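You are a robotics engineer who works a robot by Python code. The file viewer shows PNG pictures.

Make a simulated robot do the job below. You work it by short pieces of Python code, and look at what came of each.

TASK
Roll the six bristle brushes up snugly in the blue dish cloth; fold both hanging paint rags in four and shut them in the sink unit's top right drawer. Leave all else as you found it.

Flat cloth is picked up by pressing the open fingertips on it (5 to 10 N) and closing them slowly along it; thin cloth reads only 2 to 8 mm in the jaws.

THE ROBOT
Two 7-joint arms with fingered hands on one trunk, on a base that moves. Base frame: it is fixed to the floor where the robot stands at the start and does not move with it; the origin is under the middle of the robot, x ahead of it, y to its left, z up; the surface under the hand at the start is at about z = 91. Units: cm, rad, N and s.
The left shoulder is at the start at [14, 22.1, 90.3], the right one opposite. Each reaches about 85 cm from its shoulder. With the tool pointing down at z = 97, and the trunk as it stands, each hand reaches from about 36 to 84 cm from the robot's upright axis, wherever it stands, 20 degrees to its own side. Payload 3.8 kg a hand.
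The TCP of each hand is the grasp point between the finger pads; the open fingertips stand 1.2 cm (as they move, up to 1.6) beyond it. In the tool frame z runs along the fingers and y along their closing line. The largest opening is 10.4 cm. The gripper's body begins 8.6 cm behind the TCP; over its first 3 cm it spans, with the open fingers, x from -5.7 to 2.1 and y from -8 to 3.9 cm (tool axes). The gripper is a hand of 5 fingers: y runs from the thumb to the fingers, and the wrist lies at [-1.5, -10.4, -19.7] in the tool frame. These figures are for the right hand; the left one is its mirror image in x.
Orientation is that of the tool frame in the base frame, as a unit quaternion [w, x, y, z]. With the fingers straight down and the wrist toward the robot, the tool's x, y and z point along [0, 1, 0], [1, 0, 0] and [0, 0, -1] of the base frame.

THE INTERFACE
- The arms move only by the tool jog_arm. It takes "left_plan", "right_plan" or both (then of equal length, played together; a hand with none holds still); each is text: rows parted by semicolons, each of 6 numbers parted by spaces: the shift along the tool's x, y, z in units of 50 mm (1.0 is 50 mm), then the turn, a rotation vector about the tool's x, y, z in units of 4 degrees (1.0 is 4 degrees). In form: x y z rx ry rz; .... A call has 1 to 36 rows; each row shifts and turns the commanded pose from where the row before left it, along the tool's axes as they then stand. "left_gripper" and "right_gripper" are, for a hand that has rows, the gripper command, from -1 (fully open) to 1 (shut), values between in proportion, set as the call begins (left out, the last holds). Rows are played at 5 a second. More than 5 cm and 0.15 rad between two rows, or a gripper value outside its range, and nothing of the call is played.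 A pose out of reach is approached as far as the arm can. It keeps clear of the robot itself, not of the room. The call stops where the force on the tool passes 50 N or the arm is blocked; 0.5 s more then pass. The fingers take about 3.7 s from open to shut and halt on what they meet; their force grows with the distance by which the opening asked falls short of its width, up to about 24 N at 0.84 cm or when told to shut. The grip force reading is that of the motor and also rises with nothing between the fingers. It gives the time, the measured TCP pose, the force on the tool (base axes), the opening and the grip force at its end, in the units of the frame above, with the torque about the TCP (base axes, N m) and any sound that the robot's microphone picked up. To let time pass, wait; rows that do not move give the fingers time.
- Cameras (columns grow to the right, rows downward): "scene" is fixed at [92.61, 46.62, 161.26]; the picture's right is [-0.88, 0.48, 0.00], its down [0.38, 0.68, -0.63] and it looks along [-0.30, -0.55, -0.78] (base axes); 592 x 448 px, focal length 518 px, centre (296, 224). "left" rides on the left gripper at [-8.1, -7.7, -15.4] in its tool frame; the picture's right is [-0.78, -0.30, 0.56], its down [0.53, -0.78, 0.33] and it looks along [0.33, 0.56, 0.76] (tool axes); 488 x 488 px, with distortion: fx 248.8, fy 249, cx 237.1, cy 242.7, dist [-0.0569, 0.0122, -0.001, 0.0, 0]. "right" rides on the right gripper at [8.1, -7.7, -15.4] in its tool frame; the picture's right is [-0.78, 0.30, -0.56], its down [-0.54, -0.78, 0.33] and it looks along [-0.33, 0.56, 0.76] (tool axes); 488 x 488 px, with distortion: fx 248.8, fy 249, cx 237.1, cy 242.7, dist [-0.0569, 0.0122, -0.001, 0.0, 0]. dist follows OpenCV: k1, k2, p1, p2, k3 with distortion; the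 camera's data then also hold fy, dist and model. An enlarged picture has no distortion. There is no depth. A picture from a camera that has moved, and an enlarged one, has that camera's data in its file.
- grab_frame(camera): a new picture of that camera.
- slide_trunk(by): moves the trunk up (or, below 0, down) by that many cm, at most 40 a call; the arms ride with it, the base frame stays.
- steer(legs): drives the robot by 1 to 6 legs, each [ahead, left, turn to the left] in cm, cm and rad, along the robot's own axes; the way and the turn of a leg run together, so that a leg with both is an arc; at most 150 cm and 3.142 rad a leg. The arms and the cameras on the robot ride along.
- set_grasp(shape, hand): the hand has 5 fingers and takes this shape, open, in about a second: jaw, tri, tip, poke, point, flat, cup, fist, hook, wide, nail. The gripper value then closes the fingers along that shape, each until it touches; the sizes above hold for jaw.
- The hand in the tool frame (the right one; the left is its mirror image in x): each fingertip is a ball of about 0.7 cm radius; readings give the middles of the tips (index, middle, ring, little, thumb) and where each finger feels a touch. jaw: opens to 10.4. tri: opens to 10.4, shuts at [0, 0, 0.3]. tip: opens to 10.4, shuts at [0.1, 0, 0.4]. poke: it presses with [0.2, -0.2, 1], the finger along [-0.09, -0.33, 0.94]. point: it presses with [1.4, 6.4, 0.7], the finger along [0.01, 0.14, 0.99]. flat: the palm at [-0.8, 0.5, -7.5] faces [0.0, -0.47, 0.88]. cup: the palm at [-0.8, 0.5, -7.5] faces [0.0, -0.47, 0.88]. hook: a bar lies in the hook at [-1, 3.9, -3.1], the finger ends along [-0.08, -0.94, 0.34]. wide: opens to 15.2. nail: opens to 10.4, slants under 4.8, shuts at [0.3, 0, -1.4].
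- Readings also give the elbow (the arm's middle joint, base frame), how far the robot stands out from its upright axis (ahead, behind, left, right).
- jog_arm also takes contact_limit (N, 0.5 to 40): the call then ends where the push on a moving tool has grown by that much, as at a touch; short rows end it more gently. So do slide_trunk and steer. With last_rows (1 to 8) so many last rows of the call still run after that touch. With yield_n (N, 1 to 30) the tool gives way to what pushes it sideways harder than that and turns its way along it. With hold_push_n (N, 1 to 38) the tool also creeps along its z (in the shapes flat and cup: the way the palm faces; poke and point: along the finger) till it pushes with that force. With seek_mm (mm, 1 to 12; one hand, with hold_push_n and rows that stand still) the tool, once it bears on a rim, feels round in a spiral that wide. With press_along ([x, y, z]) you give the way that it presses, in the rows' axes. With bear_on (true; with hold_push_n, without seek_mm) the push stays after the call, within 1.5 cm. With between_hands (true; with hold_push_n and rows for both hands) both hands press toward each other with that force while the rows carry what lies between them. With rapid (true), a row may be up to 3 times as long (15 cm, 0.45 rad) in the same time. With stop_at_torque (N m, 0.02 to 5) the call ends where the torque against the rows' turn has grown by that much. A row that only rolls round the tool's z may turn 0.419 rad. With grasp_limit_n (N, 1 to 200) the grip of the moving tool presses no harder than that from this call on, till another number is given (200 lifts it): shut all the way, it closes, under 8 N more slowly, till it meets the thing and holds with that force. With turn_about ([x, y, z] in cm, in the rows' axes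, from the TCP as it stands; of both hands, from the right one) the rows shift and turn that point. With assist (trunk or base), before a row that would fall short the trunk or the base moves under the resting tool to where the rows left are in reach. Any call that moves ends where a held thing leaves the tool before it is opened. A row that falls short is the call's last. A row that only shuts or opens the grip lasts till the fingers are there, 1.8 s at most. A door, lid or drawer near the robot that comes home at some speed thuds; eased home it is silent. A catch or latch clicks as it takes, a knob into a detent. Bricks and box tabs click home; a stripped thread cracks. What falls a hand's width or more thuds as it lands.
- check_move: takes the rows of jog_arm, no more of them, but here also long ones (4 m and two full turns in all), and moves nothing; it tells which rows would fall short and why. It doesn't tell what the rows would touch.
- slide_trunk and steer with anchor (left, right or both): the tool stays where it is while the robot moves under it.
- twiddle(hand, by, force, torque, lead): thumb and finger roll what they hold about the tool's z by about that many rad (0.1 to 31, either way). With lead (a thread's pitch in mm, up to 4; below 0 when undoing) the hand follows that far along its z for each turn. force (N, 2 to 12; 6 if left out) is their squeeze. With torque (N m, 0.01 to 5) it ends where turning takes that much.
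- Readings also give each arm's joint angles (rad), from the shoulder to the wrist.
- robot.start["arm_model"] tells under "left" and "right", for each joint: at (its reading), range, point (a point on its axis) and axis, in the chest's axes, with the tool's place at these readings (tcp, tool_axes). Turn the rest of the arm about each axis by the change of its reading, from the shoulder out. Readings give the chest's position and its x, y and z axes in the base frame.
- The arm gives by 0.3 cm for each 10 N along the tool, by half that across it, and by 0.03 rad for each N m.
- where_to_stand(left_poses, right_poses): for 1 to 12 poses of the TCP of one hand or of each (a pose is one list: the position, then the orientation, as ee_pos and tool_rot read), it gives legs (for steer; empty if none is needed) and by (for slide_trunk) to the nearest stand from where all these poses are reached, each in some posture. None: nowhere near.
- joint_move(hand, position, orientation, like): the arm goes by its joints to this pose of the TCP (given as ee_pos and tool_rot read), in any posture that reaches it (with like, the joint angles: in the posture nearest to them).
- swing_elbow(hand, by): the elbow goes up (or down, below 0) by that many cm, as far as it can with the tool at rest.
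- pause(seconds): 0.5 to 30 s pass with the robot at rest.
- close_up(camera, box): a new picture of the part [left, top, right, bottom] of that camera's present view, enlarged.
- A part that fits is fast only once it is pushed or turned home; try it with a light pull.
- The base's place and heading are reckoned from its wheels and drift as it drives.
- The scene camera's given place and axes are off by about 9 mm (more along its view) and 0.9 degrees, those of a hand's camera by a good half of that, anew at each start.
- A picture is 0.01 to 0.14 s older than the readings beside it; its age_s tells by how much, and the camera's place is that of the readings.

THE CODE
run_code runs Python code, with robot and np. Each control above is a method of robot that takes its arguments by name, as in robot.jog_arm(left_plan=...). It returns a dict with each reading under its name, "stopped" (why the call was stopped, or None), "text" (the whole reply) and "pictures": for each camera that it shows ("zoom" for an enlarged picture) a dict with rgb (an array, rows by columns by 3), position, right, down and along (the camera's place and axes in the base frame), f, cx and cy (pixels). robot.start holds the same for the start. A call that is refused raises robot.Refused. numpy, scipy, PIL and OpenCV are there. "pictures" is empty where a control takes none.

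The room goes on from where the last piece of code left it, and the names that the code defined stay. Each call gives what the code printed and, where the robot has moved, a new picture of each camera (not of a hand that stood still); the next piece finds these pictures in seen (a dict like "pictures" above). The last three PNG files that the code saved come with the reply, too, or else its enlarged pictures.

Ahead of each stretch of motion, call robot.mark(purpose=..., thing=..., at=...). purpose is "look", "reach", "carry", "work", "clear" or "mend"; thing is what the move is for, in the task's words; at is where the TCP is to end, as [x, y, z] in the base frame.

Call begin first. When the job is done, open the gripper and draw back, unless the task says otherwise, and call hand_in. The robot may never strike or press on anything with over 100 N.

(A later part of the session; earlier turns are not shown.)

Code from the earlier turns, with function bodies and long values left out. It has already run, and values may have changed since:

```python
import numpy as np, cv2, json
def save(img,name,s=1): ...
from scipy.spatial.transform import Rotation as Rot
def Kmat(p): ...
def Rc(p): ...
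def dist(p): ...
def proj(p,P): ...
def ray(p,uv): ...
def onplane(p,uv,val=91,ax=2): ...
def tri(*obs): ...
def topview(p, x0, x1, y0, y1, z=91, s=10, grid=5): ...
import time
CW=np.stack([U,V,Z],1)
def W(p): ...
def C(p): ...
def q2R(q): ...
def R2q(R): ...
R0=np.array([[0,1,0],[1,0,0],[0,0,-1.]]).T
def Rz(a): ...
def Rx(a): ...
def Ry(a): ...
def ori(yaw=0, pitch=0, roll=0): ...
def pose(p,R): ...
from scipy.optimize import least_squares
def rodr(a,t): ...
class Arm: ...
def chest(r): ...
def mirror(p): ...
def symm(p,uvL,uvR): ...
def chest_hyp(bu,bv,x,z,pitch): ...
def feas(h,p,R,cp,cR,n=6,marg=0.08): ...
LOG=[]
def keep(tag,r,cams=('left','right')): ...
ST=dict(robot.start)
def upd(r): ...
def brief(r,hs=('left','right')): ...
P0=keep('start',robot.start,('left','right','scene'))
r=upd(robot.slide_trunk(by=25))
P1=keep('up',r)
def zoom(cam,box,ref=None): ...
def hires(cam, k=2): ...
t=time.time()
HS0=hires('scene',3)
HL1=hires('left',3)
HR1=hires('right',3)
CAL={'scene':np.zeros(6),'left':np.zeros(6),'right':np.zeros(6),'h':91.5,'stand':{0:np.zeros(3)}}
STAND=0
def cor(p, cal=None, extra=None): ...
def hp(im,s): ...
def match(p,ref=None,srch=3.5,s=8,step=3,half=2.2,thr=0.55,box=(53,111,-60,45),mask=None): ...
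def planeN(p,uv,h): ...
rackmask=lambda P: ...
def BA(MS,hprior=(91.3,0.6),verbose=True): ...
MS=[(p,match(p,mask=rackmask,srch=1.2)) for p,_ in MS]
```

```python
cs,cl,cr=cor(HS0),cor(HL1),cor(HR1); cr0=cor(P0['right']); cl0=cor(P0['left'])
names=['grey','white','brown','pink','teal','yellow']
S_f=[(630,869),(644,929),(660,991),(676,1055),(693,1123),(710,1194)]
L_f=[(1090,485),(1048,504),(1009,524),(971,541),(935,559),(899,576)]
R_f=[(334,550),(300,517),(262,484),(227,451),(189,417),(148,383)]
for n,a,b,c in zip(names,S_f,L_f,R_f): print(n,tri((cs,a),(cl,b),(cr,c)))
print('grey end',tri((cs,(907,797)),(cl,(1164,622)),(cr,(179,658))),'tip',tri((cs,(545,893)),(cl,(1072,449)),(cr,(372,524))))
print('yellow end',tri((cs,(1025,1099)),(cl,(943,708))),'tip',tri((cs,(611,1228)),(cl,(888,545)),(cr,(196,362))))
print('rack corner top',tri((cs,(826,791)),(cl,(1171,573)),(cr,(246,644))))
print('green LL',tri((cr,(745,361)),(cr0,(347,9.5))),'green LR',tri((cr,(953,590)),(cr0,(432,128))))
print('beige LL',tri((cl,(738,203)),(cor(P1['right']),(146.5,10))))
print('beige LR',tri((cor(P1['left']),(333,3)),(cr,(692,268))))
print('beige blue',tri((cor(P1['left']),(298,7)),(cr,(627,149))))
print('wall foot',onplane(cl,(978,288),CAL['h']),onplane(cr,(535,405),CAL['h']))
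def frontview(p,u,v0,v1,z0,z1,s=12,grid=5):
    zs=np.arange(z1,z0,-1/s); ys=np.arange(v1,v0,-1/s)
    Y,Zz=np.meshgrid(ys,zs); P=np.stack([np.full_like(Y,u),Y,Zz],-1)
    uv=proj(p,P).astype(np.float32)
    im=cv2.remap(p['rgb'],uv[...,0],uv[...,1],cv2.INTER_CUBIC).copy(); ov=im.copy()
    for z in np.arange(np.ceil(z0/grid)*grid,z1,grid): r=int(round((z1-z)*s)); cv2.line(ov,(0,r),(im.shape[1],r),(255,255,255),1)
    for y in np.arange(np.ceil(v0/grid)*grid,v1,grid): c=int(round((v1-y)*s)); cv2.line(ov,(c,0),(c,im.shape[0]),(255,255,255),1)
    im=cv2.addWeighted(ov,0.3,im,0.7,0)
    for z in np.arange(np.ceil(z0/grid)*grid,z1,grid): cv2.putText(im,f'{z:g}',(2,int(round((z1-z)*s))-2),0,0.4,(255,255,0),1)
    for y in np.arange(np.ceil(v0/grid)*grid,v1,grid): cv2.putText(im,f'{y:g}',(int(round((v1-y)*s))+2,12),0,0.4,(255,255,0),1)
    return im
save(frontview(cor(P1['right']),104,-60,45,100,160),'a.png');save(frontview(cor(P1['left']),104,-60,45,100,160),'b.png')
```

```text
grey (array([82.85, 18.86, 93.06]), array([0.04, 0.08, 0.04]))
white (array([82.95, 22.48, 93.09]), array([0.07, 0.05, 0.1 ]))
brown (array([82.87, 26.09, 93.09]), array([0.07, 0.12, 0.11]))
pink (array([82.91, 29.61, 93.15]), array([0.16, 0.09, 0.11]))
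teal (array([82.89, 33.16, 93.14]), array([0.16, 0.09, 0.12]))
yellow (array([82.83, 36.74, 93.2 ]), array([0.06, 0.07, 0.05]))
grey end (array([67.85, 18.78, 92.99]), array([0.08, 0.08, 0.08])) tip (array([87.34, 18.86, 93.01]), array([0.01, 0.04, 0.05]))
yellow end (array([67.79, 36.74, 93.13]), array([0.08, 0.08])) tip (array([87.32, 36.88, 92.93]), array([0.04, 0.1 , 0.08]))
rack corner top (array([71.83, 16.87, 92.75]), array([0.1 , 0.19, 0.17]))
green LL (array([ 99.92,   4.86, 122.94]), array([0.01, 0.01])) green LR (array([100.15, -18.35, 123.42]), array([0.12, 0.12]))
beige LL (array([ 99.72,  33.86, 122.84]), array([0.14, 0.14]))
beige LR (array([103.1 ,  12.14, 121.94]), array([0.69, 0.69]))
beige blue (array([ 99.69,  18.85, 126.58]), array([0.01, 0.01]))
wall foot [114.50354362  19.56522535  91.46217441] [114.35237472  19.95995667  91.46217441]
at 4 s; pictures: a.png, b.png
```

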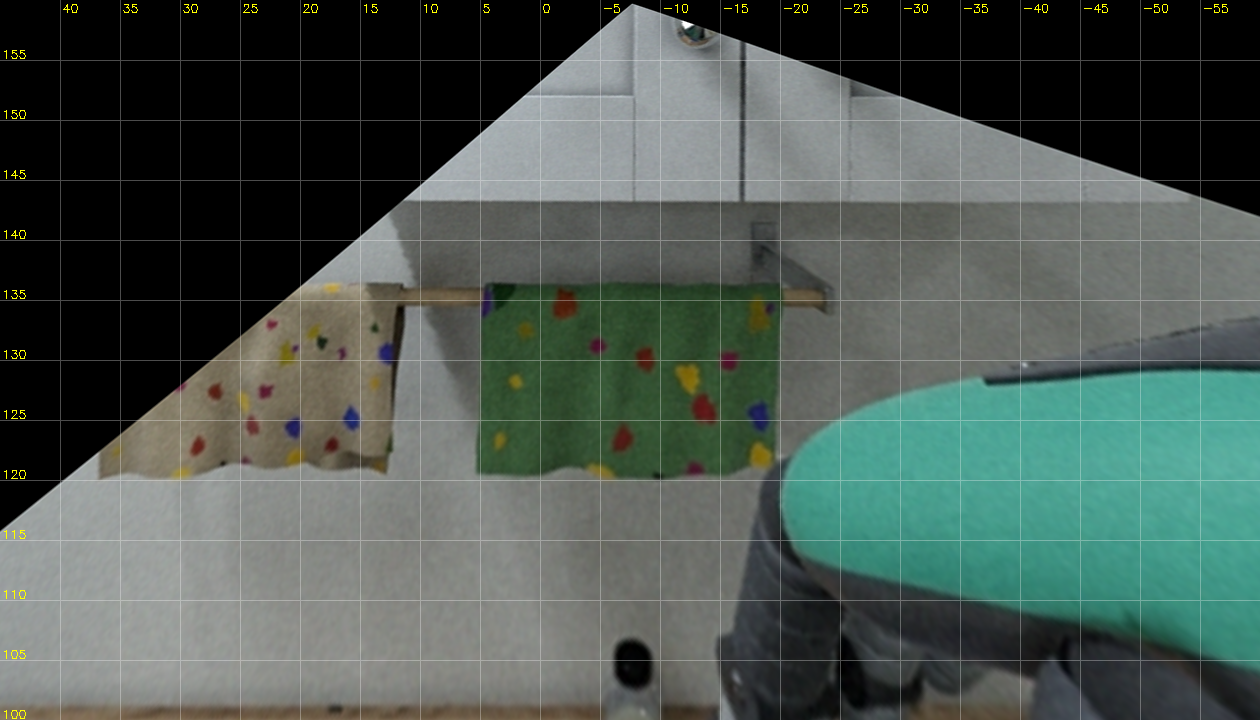

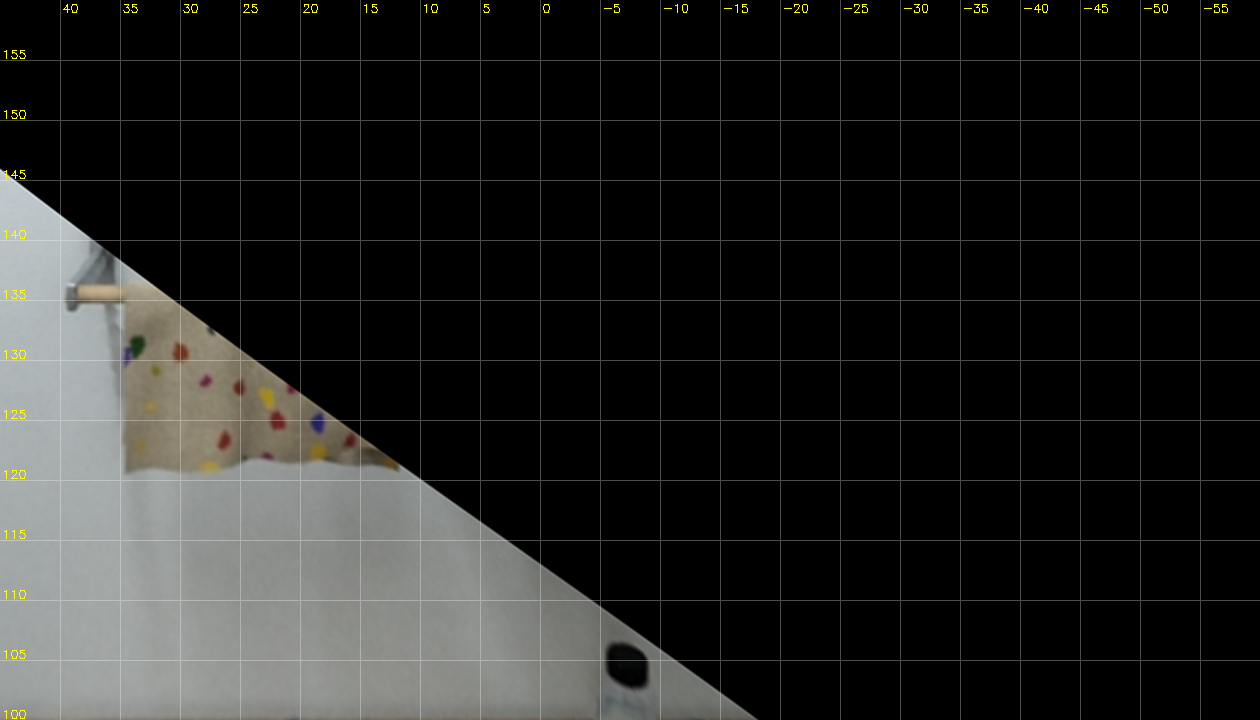

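```python
from scipy.spatial.transform import Slerp
OFF={'left':np.zeros(3),'right':np.zeros(3)}   # true minus told, counter frame
def _stand():
    s=CAL['stand'][STAND]; return Rz(np.degrees(s[2])),np.array([70,0,0.]),np.array([s[0],s[1],0])
def told2c(p,R,h=None):
    Rs,c0,t=_stand(); pw=Rs@(np.array(p,float)-c0)+c0+t
    return CW.T@pw+(OFF[h] if h else 0),CW.T@Rs@R
def c2told(p,R,h=None):
    Rs,c0,t=_stand(); pw=CW@(np.array(p,float)-(OFF[h] if h else 0))
    return Rs.T@(pw-c0-t)+c0,Rs.T@CW@R
def cur(h): return told2c(ST[h+'_ee_pos'],q2R(ST[h+'_tool_rot']),h)
def ypr(R):
    a=Rot.from_matrix(R@R0.T).as_euler('ZXY',degrees=True); return np.round([a[0],-a[2],a[1]],1)
def rv(R): return Rot.from_matrix(R).as_rotvec()
def lerp(A,B,t): return (A[0]+(B[0]-A[0])*t, A[1]@Rot.from_rotvec(rv(A[1].T@B[1])*t).as_matrix())
def dense(wps,blend=0.35,n=24):
    wps=[(np.array(p,float),R) for p,R in wps]; out=[];par=[]
    m=len(wps)-1
    for i in range(m):
        a=blend if i>0 else 0; b=1-blend if i<m-1 else 1
        for t in np.linspace(a,b,n,endpoint=False): out.append(lerp(wps[i],wps[i+1],t)); par.append(i+t)
        if i<m-1 and blend>0:
            A=lerp(wps[i],wps[i+1],1-blend);Cc=lerp(wps[i+1],wps[i+2],blend)
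            for t in np.linspace(0,1,n,endpoint=False): out.append(lerp(lerp(A,wps[i+1],t),lerp(wps[i+1],Cc,t),t)); par.append(i+1-blend+2*blend*t)
    out.append(wps[-1]); par.append(m); return out,np.array(par)
def timed(paths,v=3.0,w=0.11,blend=0.35,ease=2.0,nmin=1,vs=None):
    # paths: {hand:[(p,R),...]} with equal numbers of waypoints; returns poses per row
    D={};cost=0
    for h,wp in paths.items():
        D[h],par=dense(wp,blend)
        vv=v if vs is None else np.interp(par[1:],np.arange(len(vs))+0.5,vs)
        c=np.maximum(np.array([np.linalg.norm(b[0]-a[0]) for a,b in zip(D[h],D[h][1:])])/vv,np.array([np.linalg.norm(rv(a[1].T@b[1])) for a,b in zip(D[h],D[h][1:])])/w)
        cost=np.maximum(cost,c)
    s=np.r_[0,np.cumsum(cost+1e-9)]; L=s[-1]
    N=max(nmin,int(np.ceil(L+ease))); k=np.arange(N)+0.5
    sp=np.minimum(1,np.minimum(k,N-k)/max(ease,1e-6)); S=np.cumsum(sp); S=S/S[-1]*L
    out={}
    for h in D:
        o=[]
        for x in S:
            i=min(np.searchsorted(s,x,side='right')-1,len(s)-2); o.append(lerp(D[h][i],D[h][i+1],min(1,(x-s[i])/(s[i+1]-s[i]))))
        out[h]=o
    return out
def rows(start,poses):
    p,R=start; o=[]
    for q,Q in poses:
        d=R.T@(q-p)/5; a=np.degrees(rv(R.T@Q))/4; o.append(' '.join(f'{x:.4f}' for x in np.r_[d,a])); p,R=q,Q
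    return '; '.join(o)
def gv(gap): return float(np.clip(1-gap/5.2,-1,1))
def brief(r,hs=('left','right')):
    print('stopped:',r['stopped'],'t',r.get('time_s'))
    for h in hs:
        p,R=cur(h)
        print(' ',h,'uvz',p.round(2),'ypr',ypr(R),'F',np.round(C(r[h+'_contact_force']),1),'gap',r[h+'_finger_gap'],'grip',r[h+'_grip_force'],'q',np.round(r[h+'_joint angles'],2))
    known=('time_s','_ee_pos','_tool_rot','_contact_force','_torque','_finger_gap','_grip_force','_shape','_fingertips','_joint angles','_elbow','trunk travel','robot x, y','stands out','chest ','pictures')
    for l in r['text'].split('\n'):
        if l.strip() and not any(k in l.split(':')[0] for k in known): print('   >',l)
def play(seq,grip=None,hold=0,check=False,quiet=False,**kw):
    st={h:cur(h) for h in seq}
    seq={h:list(s)+[s[-1] if len(s) else st[h]]*hold for h,s in seq.items()}
    N=len(next(iter(seq.values()))); r=None
    nch=int(np.ceil(N/36)); per=int(np.ceil(N/nch))
    if check:
        k=nch; a={h+'_plan':rows(st[h],(seq[h][::-1][::k])[::-1]) for h in seq}
        r=robot.check_move(**a); print('check',N,'rows:',r['text']); return r
    for i in range(0,N,per):
        a={h+'_plan':rows(st[h] if i==0 else seq[h][i-1],seq[h][i:i+per]) for h in seq}
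        if grip and i==0:
            for h,g in grip.items(): a[h+'_gripper']=gv(g)
        r=upd(robot.jog_arm(**a,**kw))
        if r['stopped']: break
    if not quiet or r['stopped']: brief(r,tuple(seq))
    return r
def go(left=None,right=None,grip=None,v=3.0,w=0.11,blend=0.35,ease=2.0,nmin=1,vs=None,**kw):
    paths={h:[cur(h)]+list(wp) for h,wp in(('left',left),('right',right)) if wp is not None}
    return play(timed(paths,v,w,blend,ease,nmin,vs),grip,**kw)
def mark(purpose,thing,p): robot.mark(purpose=purpose,thing=thing,at=[round(float(x),1) for x in c2told(p,R0)[0]])
def base_c():
    x,y,a=ST['robot x, y, heading']; p,R=told2c([x,y,0],Rz(np.degrees(a))); return p,R
def before_steer(p,R,bu,bv,byaw=0):
    # pose now that becomes (p,R) once the base stands at bu,bv
    bp,bR=base_c(); Rn=Rz(byaw)
    return bp+bR@Rn.T@(np.array(p,float)-[bu,bv,0]),bR@Rn.T@R
def chest_s(s,bu,bv,yaw=0):
    a=max(0,27.6-0.9*s); c=np.array([-2.87+28.8*np.sin(np.radians(a)),0,66.6+s+28.8*np.cos(np.radians(a))])
    return np.array([bu,bv,0])+Rz(yaw)@c,Rz(yaw)@Ry(a)
print(cur('left')[0],cur('right')[0],base_c())
Lp=before_steer([76.3,22,107],ori(-90),23,0); Rp=before_steer([64,-24,112],ori(0,0),23,0)
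print(Lp[0],ypr(Lp[1]),Rp[0],ypr(Rp[1]))
r=go(left=[Lp],right=[Rp],check=True)
cp,cR=chest_s(25,23,0)
for h,p,R in [('left',[76.3,36.7,93],ori(-90)),('left',[76.3,18.8,93],ori(-90)),('left',[75,-2,92.5],ori(0)),('left',[66,10,92.5],ori(0,15)),('right',[66,-12,92.5],ori(0,15)),('right',[66,-12,92.5],ori(0,0)),('left',[80,10,93],ori(0,-35)),('right',[80,-12,93],ori(0,-35)),('left',[78,-2,93],ori(0,-35)),('left',[75,-2,93],ori(0,35)),('left',[98,-2,95],ori(0,40))]:
    e,q=feas(h,p,R,cp,cR); print(h,p,ypr(R),round(e,1),q.round(2))
```

```text
[ 44.22675157  34.58404467 139.31      ] [ 57.3513742   -5.66586068 138.47      ] (array([-0.02775218,  0.1882281 ,  0.        ]), array([[ 0.9798739 , -0.19961749,  0.        ],
       [ 0.19961749,  0.9798739 ,  0.        ],
       [ 0.        ,  0.        ,  1.        ]]))
[ 47.80794197  32.3850659  107.        ] [-78.5  -0.    0. ] [ 44.93789737 -15.14442856 112.        ] [11.5 -0.   0. ]
check 17 rows: every row is in reach
left fingertips at the last pose, as now bent (base frame): [[52.6, 16.5, 107.0], [54.3, 16.4, 106.9], [56.0, 16.3, 107.3], [57.4, 16.6, 109.2], [53.1, 28.2, 107.1]]
right fingertips at the last pose, as now bent (base frame): [[46.6, -23.0, 112.0], [46.7, -24.7, 111.9], [46.7, -26.4, 112.3], [46.5, -27.9, 114.2], [34.9, -23.6, 112.1]]
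left [76.3, 36.7, 93] [-90.  -0.   0.] 0.0 [ 1.7   0.96 -1.9   0.99  2.42 -1.38 -1.71]
left [76.3, 18.8, 93] [-90.  -0.   0.] 0.0 [ 1.64  0.85 -1.76  1.35  2.23 -1.12 -1.28]
left [75, -2, 92.5] [-0. -0.  0.] 0.0 [ 1.82  0.33 -1.97  1.73  0.98 -1.16  1.62]
left [66, 10, 92.5] [-0. 15.  0.] 0.0 [ 1.8   0.83 -2.11  2.38  0.37 -1.36  1.87]
right [66, -12, 92.5] [-0. 15.  0.] 0.0 [ 1.91  0.86 -2.24  2.41 -2.78  1.29 -1.23]
right [66, -12, 92.5] [-0. -0.  0.] 0.0 [ 1.62  0.96 -1.8   2.29 -2.41  1.3  -1.64]
left [80, 10, 93] [ -0. -35.   0.] 0.0 [ 1.71  0.32 -1.84  1.    1.73 -1.36  0.65]
right [80, -12, 93] [ -0. -35.   0.] 0.0 [ 1.62  0.39 -1.66  1.02 -1.57  1.44 -2.5 ]
left [78, -2, 93] [ -0. -35.   0.] 0.0 [ 1.69  0.04 -1.83  0.86  1.74 -1.38  0.8 ]
left [75, -2, 93] [-0. 35.  0.] 0.0 [ 1.74  0.26 -2.15  1.94  0.19 -1.5   2.13]
left [98, -2, 95] [-0. 40.  0.] 0.0 [ 1.54  0.06 -1.95  0.95  0.1  -0.85  1.89]
at 4 s; pictures: scene
```

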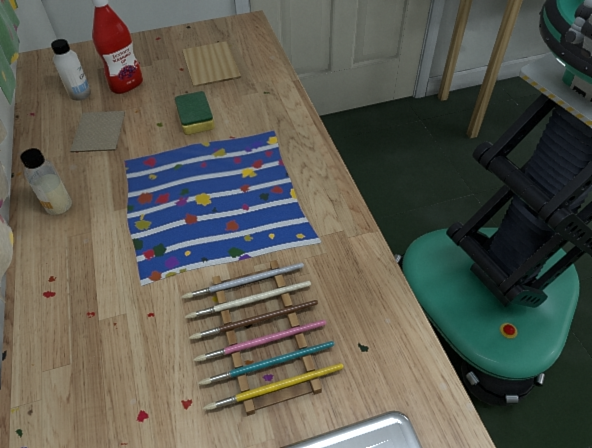

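```python
Lp=before_steer([76.3,18.85,104],ori(-90),23,0)
mark('reach','bristle brushes',[76.3,18.85,104])
r=go(left=[Lp],right=[Rp],grip={'left':2.0,'right':5.0})
P2=keep('lowered',r)
for p in P2.values(): p['stand']=0
def leg_to(bu,bv,byaw=0):
    # one leg (an arc) that ends at this stand
    bp,bR=base_c(); d=bR.T@(np.array([bu,bv,0])-bp); a=np.radians(byaw)-np.arctan2(bR[1,0],bR[0,0])
    if abs(a)>1e-4:
        M=np.array([[np.sin(a),-(1-np.cos(a))],[1-np.cos(a),np.sin(a)]])/a; d=np.linalg.solve(M,d[:2])
    return [round(float(d[0]),2),round(float(d[1]),2),round(float(a),4)]
leg=leg_to(23,0,0); print(leg)
r=upd(robot.steer(legs=[leg])); brief(r); print(base_c(),r['stands out'])
STAND=1; CAL['stand'][1]=np.zeros(3)
P3=keep('stand1',r)
for p in P3.values(): p['stand']=1
```

```text
stopped: None t 7.5
  left uvz [ 48.34  29.25 104.23] ypr [-78.7  -0.    0.2] F [ 1.2 -0.7  0.7] gap 2.16 grip 0.0 q [ 1.33  0.78 -0.95  1.37  1.82 -1.57 -1.02]
  right uvz [ 44.66 -15.02 112.26] ypr [11.7 -0.2  0.1] F [-0.1 -0.1  0. ] gap 4.97 grip 0.2 q [ 1.8   1.38 -1.29  2.35 -1.78  1.48 -2.18]
   > left joints allow a turn about the tool's z of: [1.745, -4.189]
   > right joints allow a turn about the tool's z of: [5.411, -0.524]
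[22.94, -2.5, -0.201]
stopped: None t 9.8
  left uvz [ 76.84  18.91 104.1 ] ypr [-90.  -0.   0.] F [ 1.4 -0.6  0.2] gap 2.16 grip 0.1 q [ 1.33  0.78 -0.95  1.37  1.82 -1.57 -1.02]
  right uvz [ 64.52 -23.81 112.18] ypr [ 0.3 -0.5  0.3] F [ 0.4 -0.4  0.2] gap 4.97 grip 0.1 q [ 1.8   1.38 -1.29  2.34 -1.77  1.48 -2.18]
(array([23.53989235, -0.02771425,  0.        ]), array([[ 0.99998766, -0.00496751,  0.        ],
       [ 0.00496751,  0.99998766,  0.        ],
       [ 0.        ,  0.        ,  1.        ]])) [60.0, 38.0, 48.0, 57.0]
at 10 s; pictures: scene, right, left
```

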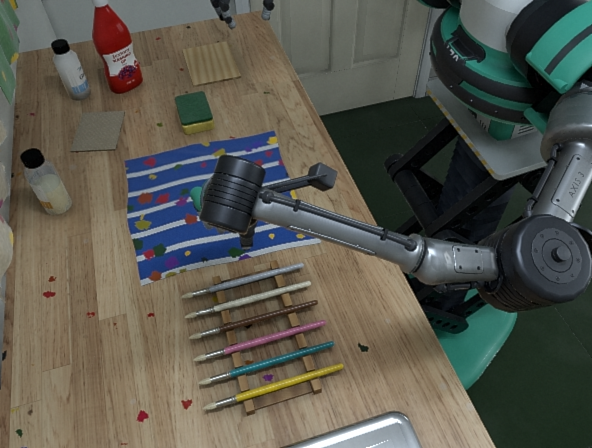

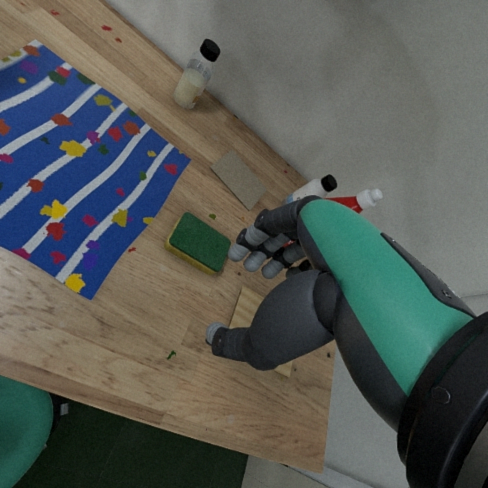

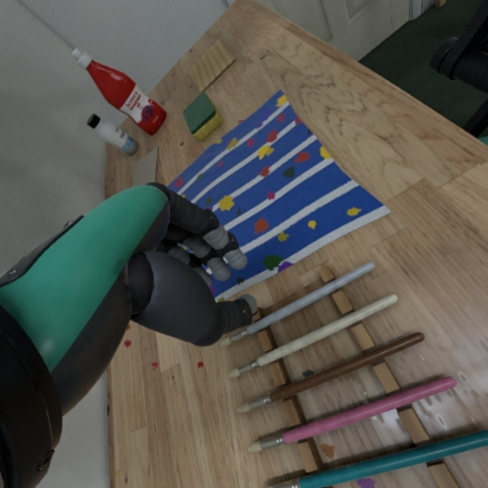

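```python
_hires=hires
def hires(cam,k=2):
    p=_hires(cam,k); p['stand']=STAND; return p
_zoom=zoom
def zoom(cam,box):
    p=_zoom(cam,box); p['stand']=STAND; return p
HL3=hires('left',2); HR3=hires('right',2)
for p in [P2['left'],P2['right'],HL3,HR3]:
    m=match(p,mask=rackmask,srch=2.5); print(len(m))
    if len(m)>10: MS.append((p,m))
BA(MS)
def tipsw(h,r=None):
    r=r or ST; p,R=told2c(r[h+'_ee_pos'],q2R(r[h+'_tool_rot'])); return p+np.array(r[h+'_fingertips'])@R.T
def drawtips(p,h,s=1):
    q=cor(p); im=p['rgb'].copy(); T=tipsw(h)
    e=p.get('extra')
    if e is not None and p['cam']==h:
        q0=dict(p); q0.pop('extra'); q=cor(q0)
    for t in T:
        uv=proj(q,t); d=(t-q['position'])@q['along']; cv2.circle(im,(int(round(uv[0])),int(round(uv[1]))),int(round(0.7*q['f']/d)),(255,255,0),1)
    return im
print(ST['left_fingertips'],ST['right_fingertips'])
zl=zoom('left',[170,200,300,330]); zr=zoom('right',[180,220,320,360])
save(drawtips(zl,'left'),'a.png',1.5); save(drawtips(zr,'right'),'b.png',1.5)
print(cur('left')[0],cur('right')[0])
```

```text
93
164
170
144
left start 98 med err 0.046 extra [-0.01  0.04 -0.13] [0.33 0.16 0.05]
right start 205 med err 0.047 extra [0.05 0.06 0.05] [-0.1  -0.02 -0.05]
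left None 140 med err 0.029 extra [-0.08 -0.02 -0.03] [ 0.22  0.05 -0.02]
right None 233 med err 0.036 extra [-0.04 -0.   -0.03] [-0.   -0.01 -0.04]
left lowered 93 med err 0.077 extra [ 0.03 -0.02  0.03] [-0.07  0.32 -0.01]
right lowered 164 med err 0.069 extra [ 0.03 -0.06  0.  ] [0.03 0.06 0.  ]
left None 170 med err 0.034 extra [-0.02 -0.04  0.09] [-0.01  0.21 -0.  ]
right None 144 med err 0.054 extra [ 0.02  0.04 -0.02] [-0.06 -0.02  0.01]
scene [-0.33 -0.25 -0.89] [ 0.11 -0.73  0.4 ]
left [-0.04  0.44  0.19] [-0.29  0.08  0.09]
right [-0.12 -0.53  0.18] [-0.34  0.52 -0.03]
h 91.31 {0: array([0., 0., 0.]), 1: array([-0.028,  0.092, -0.002])}
[[-0.66, 1.68, 0.43], [1.15, 1.72, 0.43], [2.71, 1.76, -0.08], [4.25, 1.86, -1.21], [-0.03, -1.87, 0.33]] [[0.58, 3.24, 0.41], [-1.02, 3.15, 0.38], [-2.68, 3.29, 0.01], [-4.25, 3.53, -1.23], [-0.02, -3.35, 0.33]]
[ 76.80061137  18.98149883 104.1       ] [ 64.41148735 -23.71620141 112.18      ]
at 10 s; pictures: a.png, b.png
```

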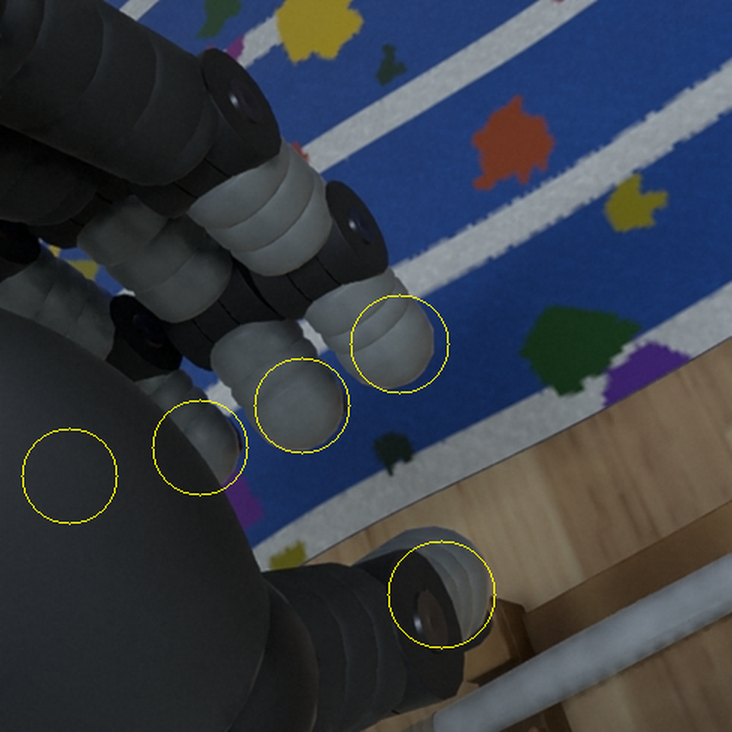

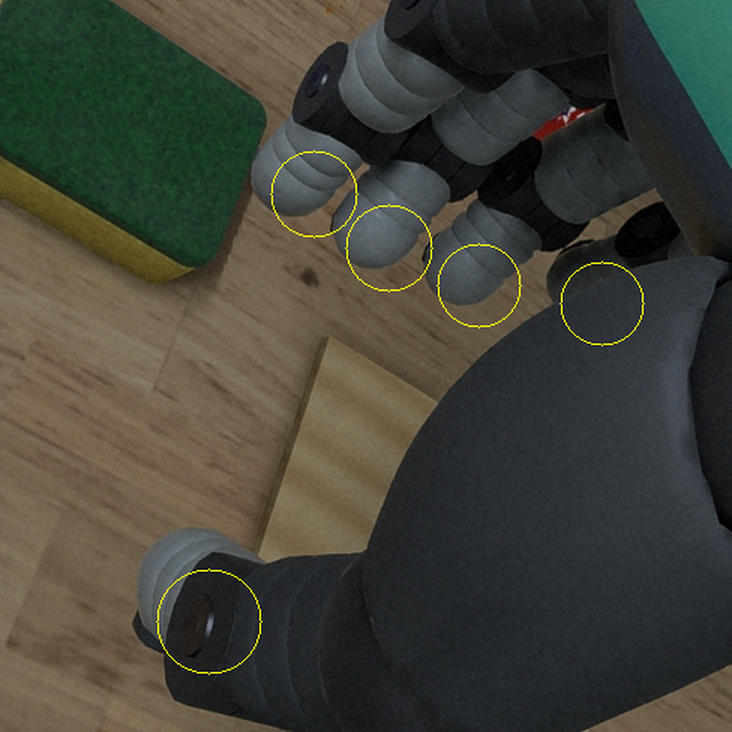

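```python
cs,cl,cr=cor(HS0),cor(HL1),cor(HR1)
BR={}
for n,a,b,c in zip(names,S_f,L_f,R_f): BR[n]=tri((cs,a),(cl,b),(cr,c))[0]; print(n,BR[n])
print('grey end',tri((cs,(907,797)),(cl,(1164,622)),(cr,(179,658))))
H=CAL['h']
g=np.array([76.6,BR['grey'][1]+0.03,H+2.15])
mark('reach','grey bristle brush',g)
r=go(left=[(g+[0,0,3],ori(-90)),(g,ori(-90))],v=2.0,vs=[2.5,1.0])
zl=zoom('left',[130,170,350,390])
```

```text
grey [83.09 19.13 92.92]
white [83.18 22.75 92.94]
brown [83.11 26.38 92.94]
pink [83.16 29.91 93.  ]
teal [83.14 33.47 92.99]
yellow [83.08 37.06 93.04]
grey end (array([68.04, 19.06, 92.84]), array([0.09, 0.06, 0.09]))
stopped: None t 11.8
  left uvz [76.4  19.31 93.62] ypr [-90.2  -0.1   0.2] F [ 1.2 -0.9  0.7] gap 2.16 grip 0.0 q [ 1.14  0.79 -0.97  1.36  1.76 -1.42 -1.14]
   > left joints allow a turn about the tool's z of: [1.92, -3.84]
at 12 s; pictures: scene, left, 073_zoom.png
```

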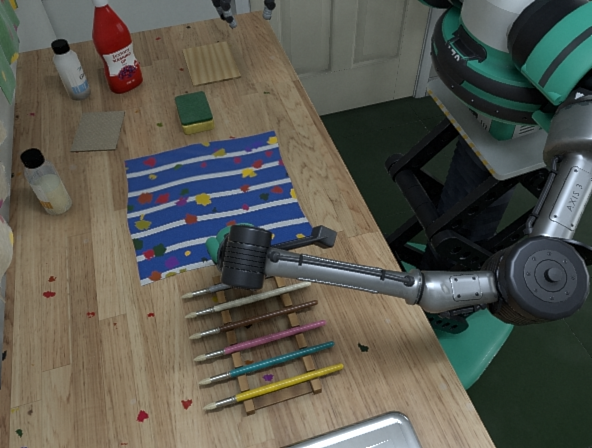

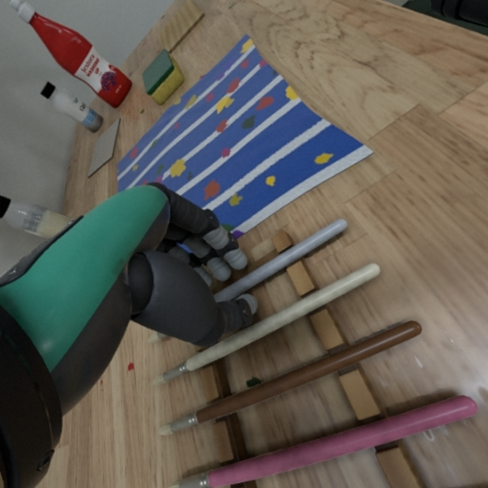

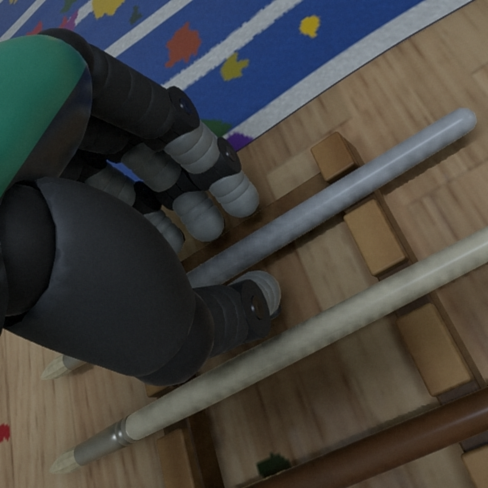

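```python
q=cor(zl); im=drawtips(zl,'left')
for n in names[:2]:
    a=proj(q,[68.04,BR[n][1]-0.07,H+1.58]);b=proj(q,[83.1,BR[n][1],H+1.6]); cv2.line(im,tuple(int(x) for x in a),tuple(int(x) for x in b),(255,0,0),1)
save(im,'a.png',1.5)
r=upd(robot.jog_arm(left_plan='0 0 0 0 0 0;0 0 0 0 0 0;0 0 0 0 0 0;0 0 0 0 0 0',left_gripper=1,grasp_limit_n=8)); brief(r,('left',)); print(r['text'])
save(zoom('left',[130,170,350,390])['rgb'],'b.png',1.5)
```

```text
stopped: None t 13.4
  left uvz [76.38 19.22 93.82] ypr [-90.3  -0.    0.3] F [ 0.8 -1.8  4.2] gap 0.14 grip 5.2 q [ 1.14  0.79 -0.97  1.36  1.76 -1.42 -1.14]
   > left_mean force: [0.83, -1.19, 1.84]
   > left_touch: [-, [1.02, 0.07, 0.77], [3.15, 0.11, 0.81], -, [-0.05, -0.47, 0.71]]
   > right_mean force: [0.12, 0.06, -0.01]
   > left joints allow a turn about the tool's z of: [1.92, -3.84]
time_s: 13.4
left_ee_pos: [78.69, 3.67, 93.82]
left_tool_rot: [0.0, 0.995, -0.101, 0.003]
left_contact_force: [0.4, -1.9, 4.2]
left_mean force: [0.83, -1.19, 1.84]
left_torque: [0.13, 0.1, -0.17]
left_finger_gap: 0.14
left_grip_force: 5.2
left_shape: jaw
left_fingertips: [[-0.62, 0.38, 0.27], [1.04, 0.54, 0.37], [2.79, 0.19, 0.06], [4.32, 0.34, -1.25], [0.02, -0.79, 0.15]]
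left_touch: [-, [1.02, 0.07, 0.77], [3.15, 0.11, 0.81], -, [-0.05, -0.47, 0.71]]
left_joint angles: [1.141, 0.791, -0.969, 1.363, 1.758, -1.415, -1.145]
left_elbow: [54.31, 30.92, 110.5]
right_ee_pos: [58.25, -35.97, 112.31]
right_tool_rot: [-0.003, 0.772, 0.636, 0.0]
right_contact_force: [0.2, 0.1, 0.2]
right_mean force: [0.12, 0.06, -0.01]
right_torque: [-0.01, 0.04, -0.01]
right_finger_gap: 4.97
right_grip_force: 0.1
right_shape: jaw
right_fingertips: [[0.58, 3.24, 0.41], [-1.02, 3.15, 0.38], [-2.68, 3.29, 0.01], [-4.25, 3.53, -1.23], [-0.02, -3.35, 0.33]]
right_joint angles: [1.805, 1.381, -1.286, 2.344, -1.775, 1.485, -2.185]
right_elbow: [24.4, -56.28, 122.12]
left joints allow a turn about the tool's z of: [1.92, -3.84]
trunk travel left (down, up): [-27.6, 18.1]
robot x, y, heading: [23.03, -4.66, -0.194]
stands out: [59.0, 38.0, 49.0, 57.0]
chest position: [22.41, -4.72, 120.41]
chest axes: [[0.9766, -0.1965, -0.0869], [0.1973, 0.9803, 0.0002], [0.0851, -0.0173, 0.9962]]
at 13 s; pictures: scene, left, a.png, b.png
```

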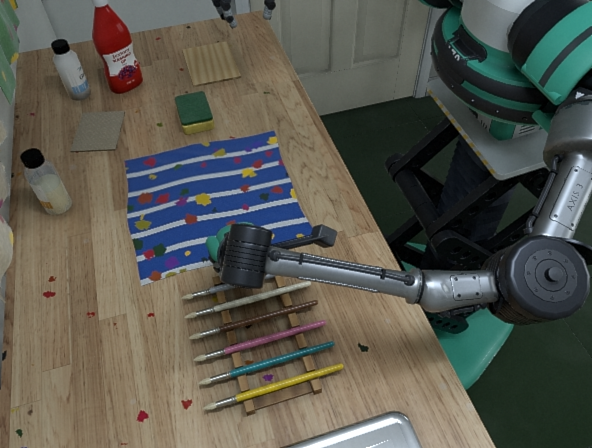

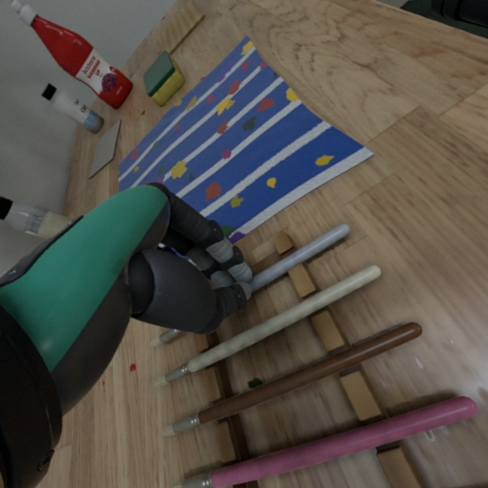

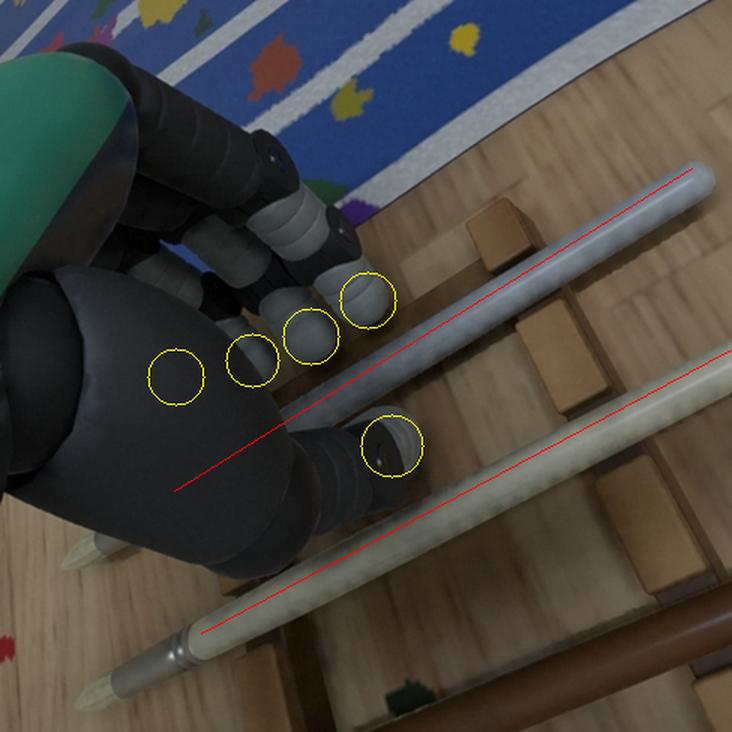

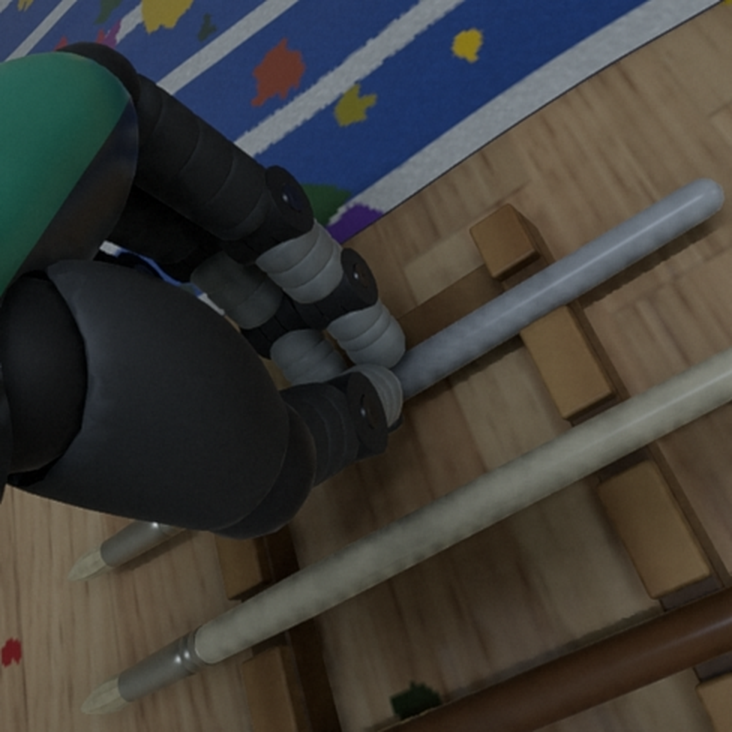

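```python
g=np.array([76.6,19.25,92.75])
mark('mend','grey bristle brush',g)
r=play({'left':[cur('left')]*3},grip={'left':2.0})
r=go(left=[(g,ori(-90))],v=0.5,ease=1,hold=1)
def shut(h,n=4,**kw):
    r=upd(robot.jog_arm(**{h+'_plan':';'.join(['0 0 0 0 0 0']*n),h+'_gripper':1},**kw)); brief(r,(h,)); print(r[h+'_fingertips']); return r
r=shut('left',grasp_limit_n=8)
save(zoom('left',[130,170,350,390])['rgb'],'b.png',1.5)
```

```text
stopped: None t 14.8
  left uvz [76.37 19.26 93.62] ypr [-90.2  -0.1   0.2] F [ 1.2 -0.5  0.4] gap 2.14 grip 0.0 q [ 1.14  0.79 -0.97  1.36  1.76 -1.41 -1.14]
   > left_mean force: [0.9, -1.04, 1.77]
   > right_mean force: [0.07, -0.08, 0.03]
   > left joints allow a turn about the tool's z of: [1.92, -3.84]
stopped: None t 15.8
  left uvz [76.61 19.21 92.73] ypr [-90.1  -0.    0.2] F [ 1.2 -0.9  0.8] gap 2.16 grip 0.1 q [ 1.13  0.78 -0.97  1.34  1.75 -1.4  -1.16]
   > left_touch: [-, [0.68, 1.5, 1.25], -, -, -]
   > left joints allow a turn about the tool's z of: [1.92, -3.84]
stopped: None t 17.7
  left uvz [76.64 19.19 92.7 ] ypr [-89.9   0.4   0.2] F [ 1.4 -0.7  1.7] gap 0.94 grip 7.6 q [ 1.13  0.78 -0.97  1.34  1.76 -1.4  -1.16]
   > left_mean force: [1.0, -1.05, 1.21]
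   > left_touch: [[-0.67, 0.43, 0.2], [1.01, 0.35, 0.28], [2.74, 0.17, 0.1], -, [0.02, -0.5, 0.16]]
   > right_mean force: [0.15, -0.15, -0.04]
   > left joints allow a turn about the tool's z of: [1.92, -3.84]
[[-0.65, 0.99, 0.35], [0.95, 0.82, 0.39], [2.82, 0.82, 0.02], [4.32, 0.68, -1.2], [-0.16, -1.14, 0.11]]
at 18 s; pictures: scene, left, b.png
```

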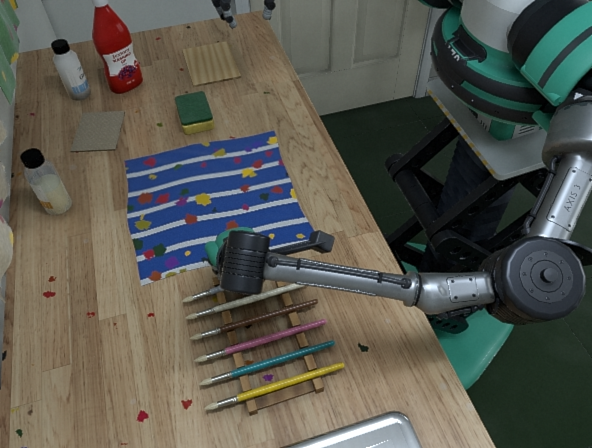

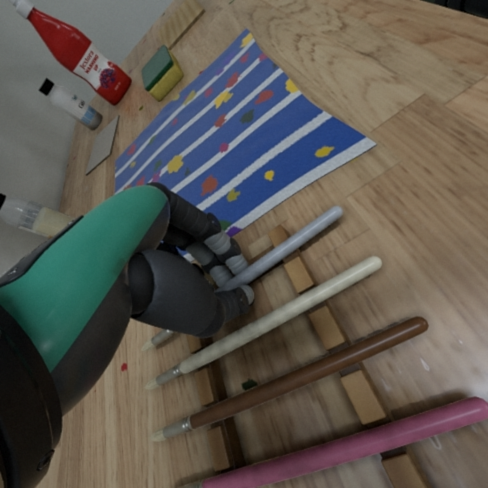

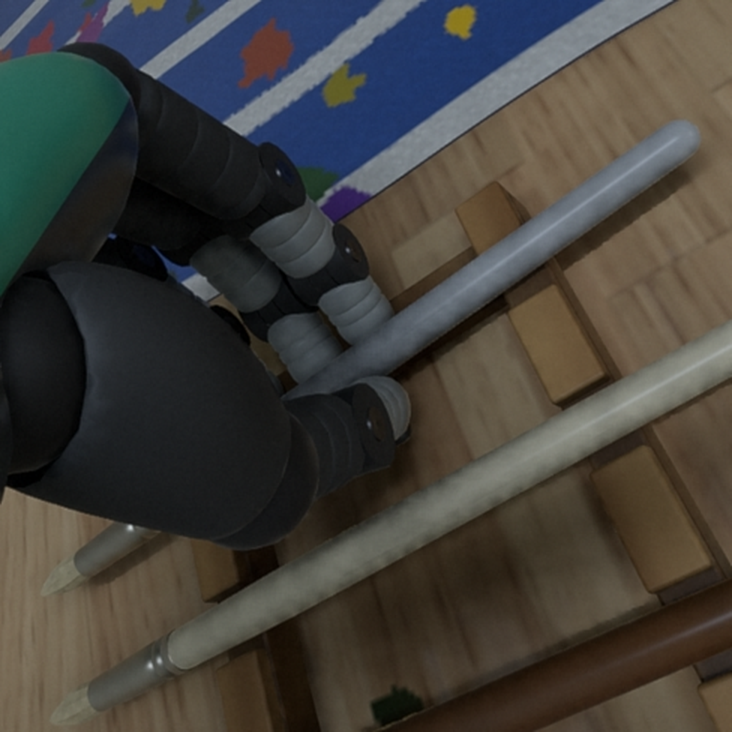

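```python
p0,Rr=cur('left')
tgt=np.array([78.9,-1.6,94.0])
mark('carry','grey bristle brush',tgt-[0,0,1.6])
r=go(left=[(p0+[0,0,4.5],ori(-90)),([78.3,3,98.5],ori(-12)),(tgt,ori(0))],v=2.6,hold=1)
print(r['left_fingertips'])
HLx=hires('left',2)
save(HLx['rgb'],'a.png'); save(topview(cor(HLx),60,96,-18,18,92.8+1.2,20),'b.png')
save(topview(cor(zoom('scene',[110,110,350,310])),60,96,-18,18,92.8+1.2,20),'c.png')
```

```text
stopped: stopped in row 18 (left hand): the held thing left the tool; the commanded pose is now the measured one t 21.6
  left uvz [78.83 -1.3  94.12] ypr [-0.5 -0.4  0.3] F [ 0.1 -0.1 -0.1] gap 0.0 grip 7.8 q [ 1.26  0.34 -1.27  1.61  0.61 -1.47  1.15]
   > left joints allow a turn about the tool's z of: [2.094, -1.571]
   > stopped in row 18 (left hand): the held thing left the tool; the commanded pose is now the measured one
[[-0.5, 0.7, 0.44], [1.11, 0.21, 0.45], [2.74, 0.39, 0.07], [4.23, 0.49, -1.16], [0.0, -0.28, 0.2]]
at 22 s; pictures: scene, left, a.png, b.png, c.png
```

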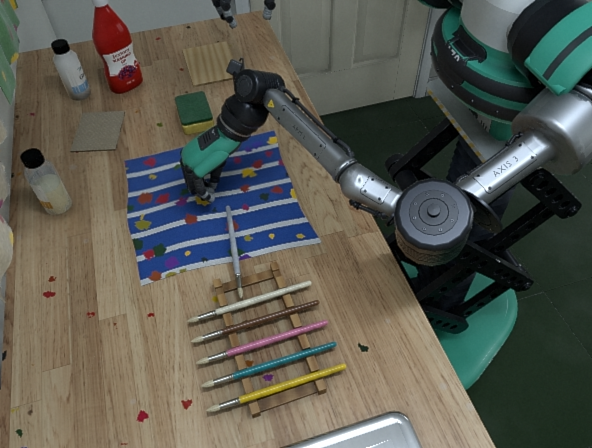

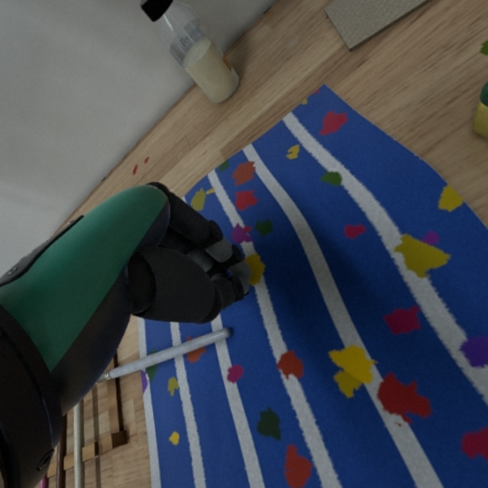

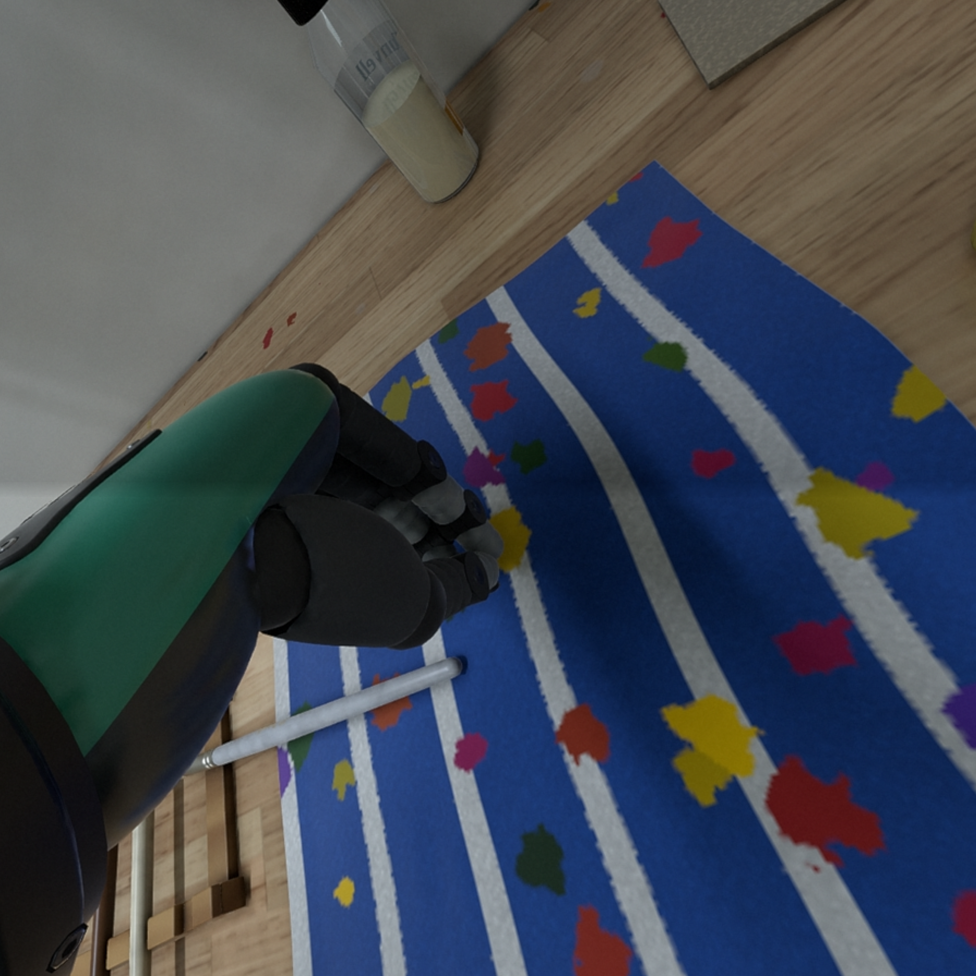

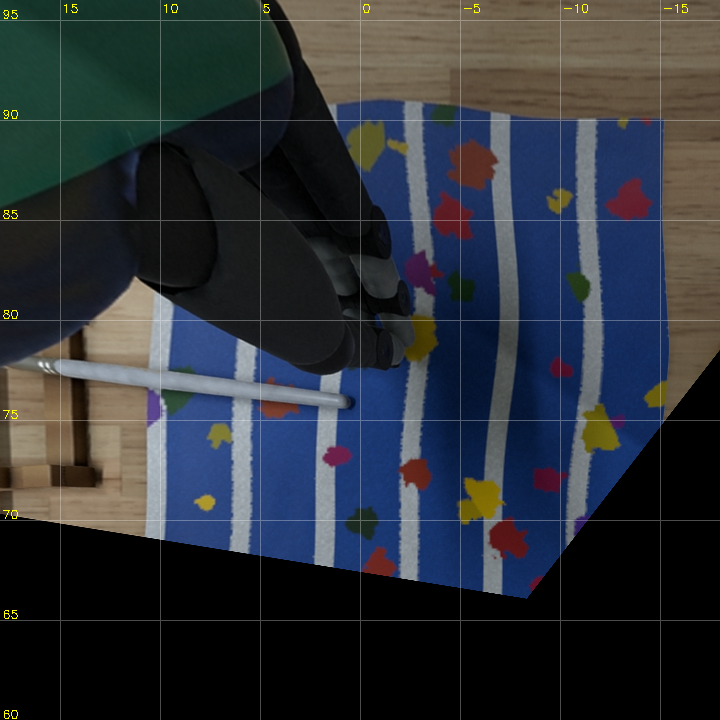

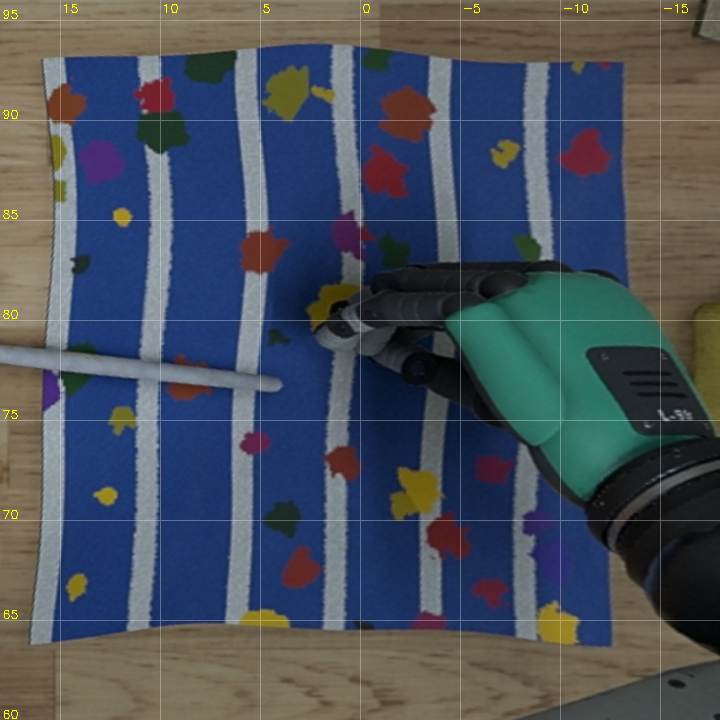

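```python
zs=zoom('scene',[170,190,370,430]); zl=zoom('left',[40,290,260,488]); 
save(zs['rgb'],'a.png',2); save(zl['rgb'],'b.png',2)
print(r['text'])
```

```text
time_s: 21.6
left_ee_pos: [77.07, -16.93, 94.12]
left_tool_rot: [-0.004, 0.776, 0.631, 0.0]
left_contact_force: [0.1, -0.1, -0.1]
left_torque: [0.01, 0.02, 0.0]
left_finger_gap: 0.0
left_grip_force: 7.8
left_shape: jaw
left_fingertips: [[-0.5, 0.7, 0.44], [1.11, 0.21, 0.45], [2.74, 0.39, 0.07], [4.23, 0.49, -1.16], [0.0, -0.28, 0.2]]
left_joint angles: [1.257, 0.34, -1.269, 1.606, 0.607, -1.473, 1.148]
left_elbow: [58.2, 17.9, 109.71]
right_ee_pos: [58.3, -35.94, 112.31]
right_tool_rot: [-0.003, 0.772, 0.636, -0.001]
right_contact_force: [-0.1, -0.1, 0.1]
right_torque: [0.02, -0.01, 0.02]
right_finger_gap: 4.97
right_grip_force: 0.1
right_shape: jaw
right_fingertips: [[0.58, 3.24, 0.41], [-1.02, 3.15, 0.38], [-2.68, 3.29, 0.01], [-4.25, 3.53, -1.23], [-0.02, -3.35, 0.33]]
right_joint angles: [1.805, 1.381, -1.286, 2.344, -1.773, 1.487, -2.185]
right_elbow: [24.4, -56.28, 122.12]
left joints allow a turn about the tool's z of: [2.094, -1.571]
trunk travel left (down, up): [-27.5, 18.1]
robot x, y, heading: [23.03, -4.66, -0.194]
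stands out: [60.0, 38.0, 36.0, 57.0]
chest position: [22.5, -4.68, 120.36]
chest axes: [[0.9766, -0.1965, -0.0877], [0.1972, 0.9804, -0.0002], [0.086, -0.0171, 0.9961]]
stopped in row 18 (left hand): the held thing left the tool; the commanded pose is now the measured one
at 22 s; pictures: a.png, b.png
```

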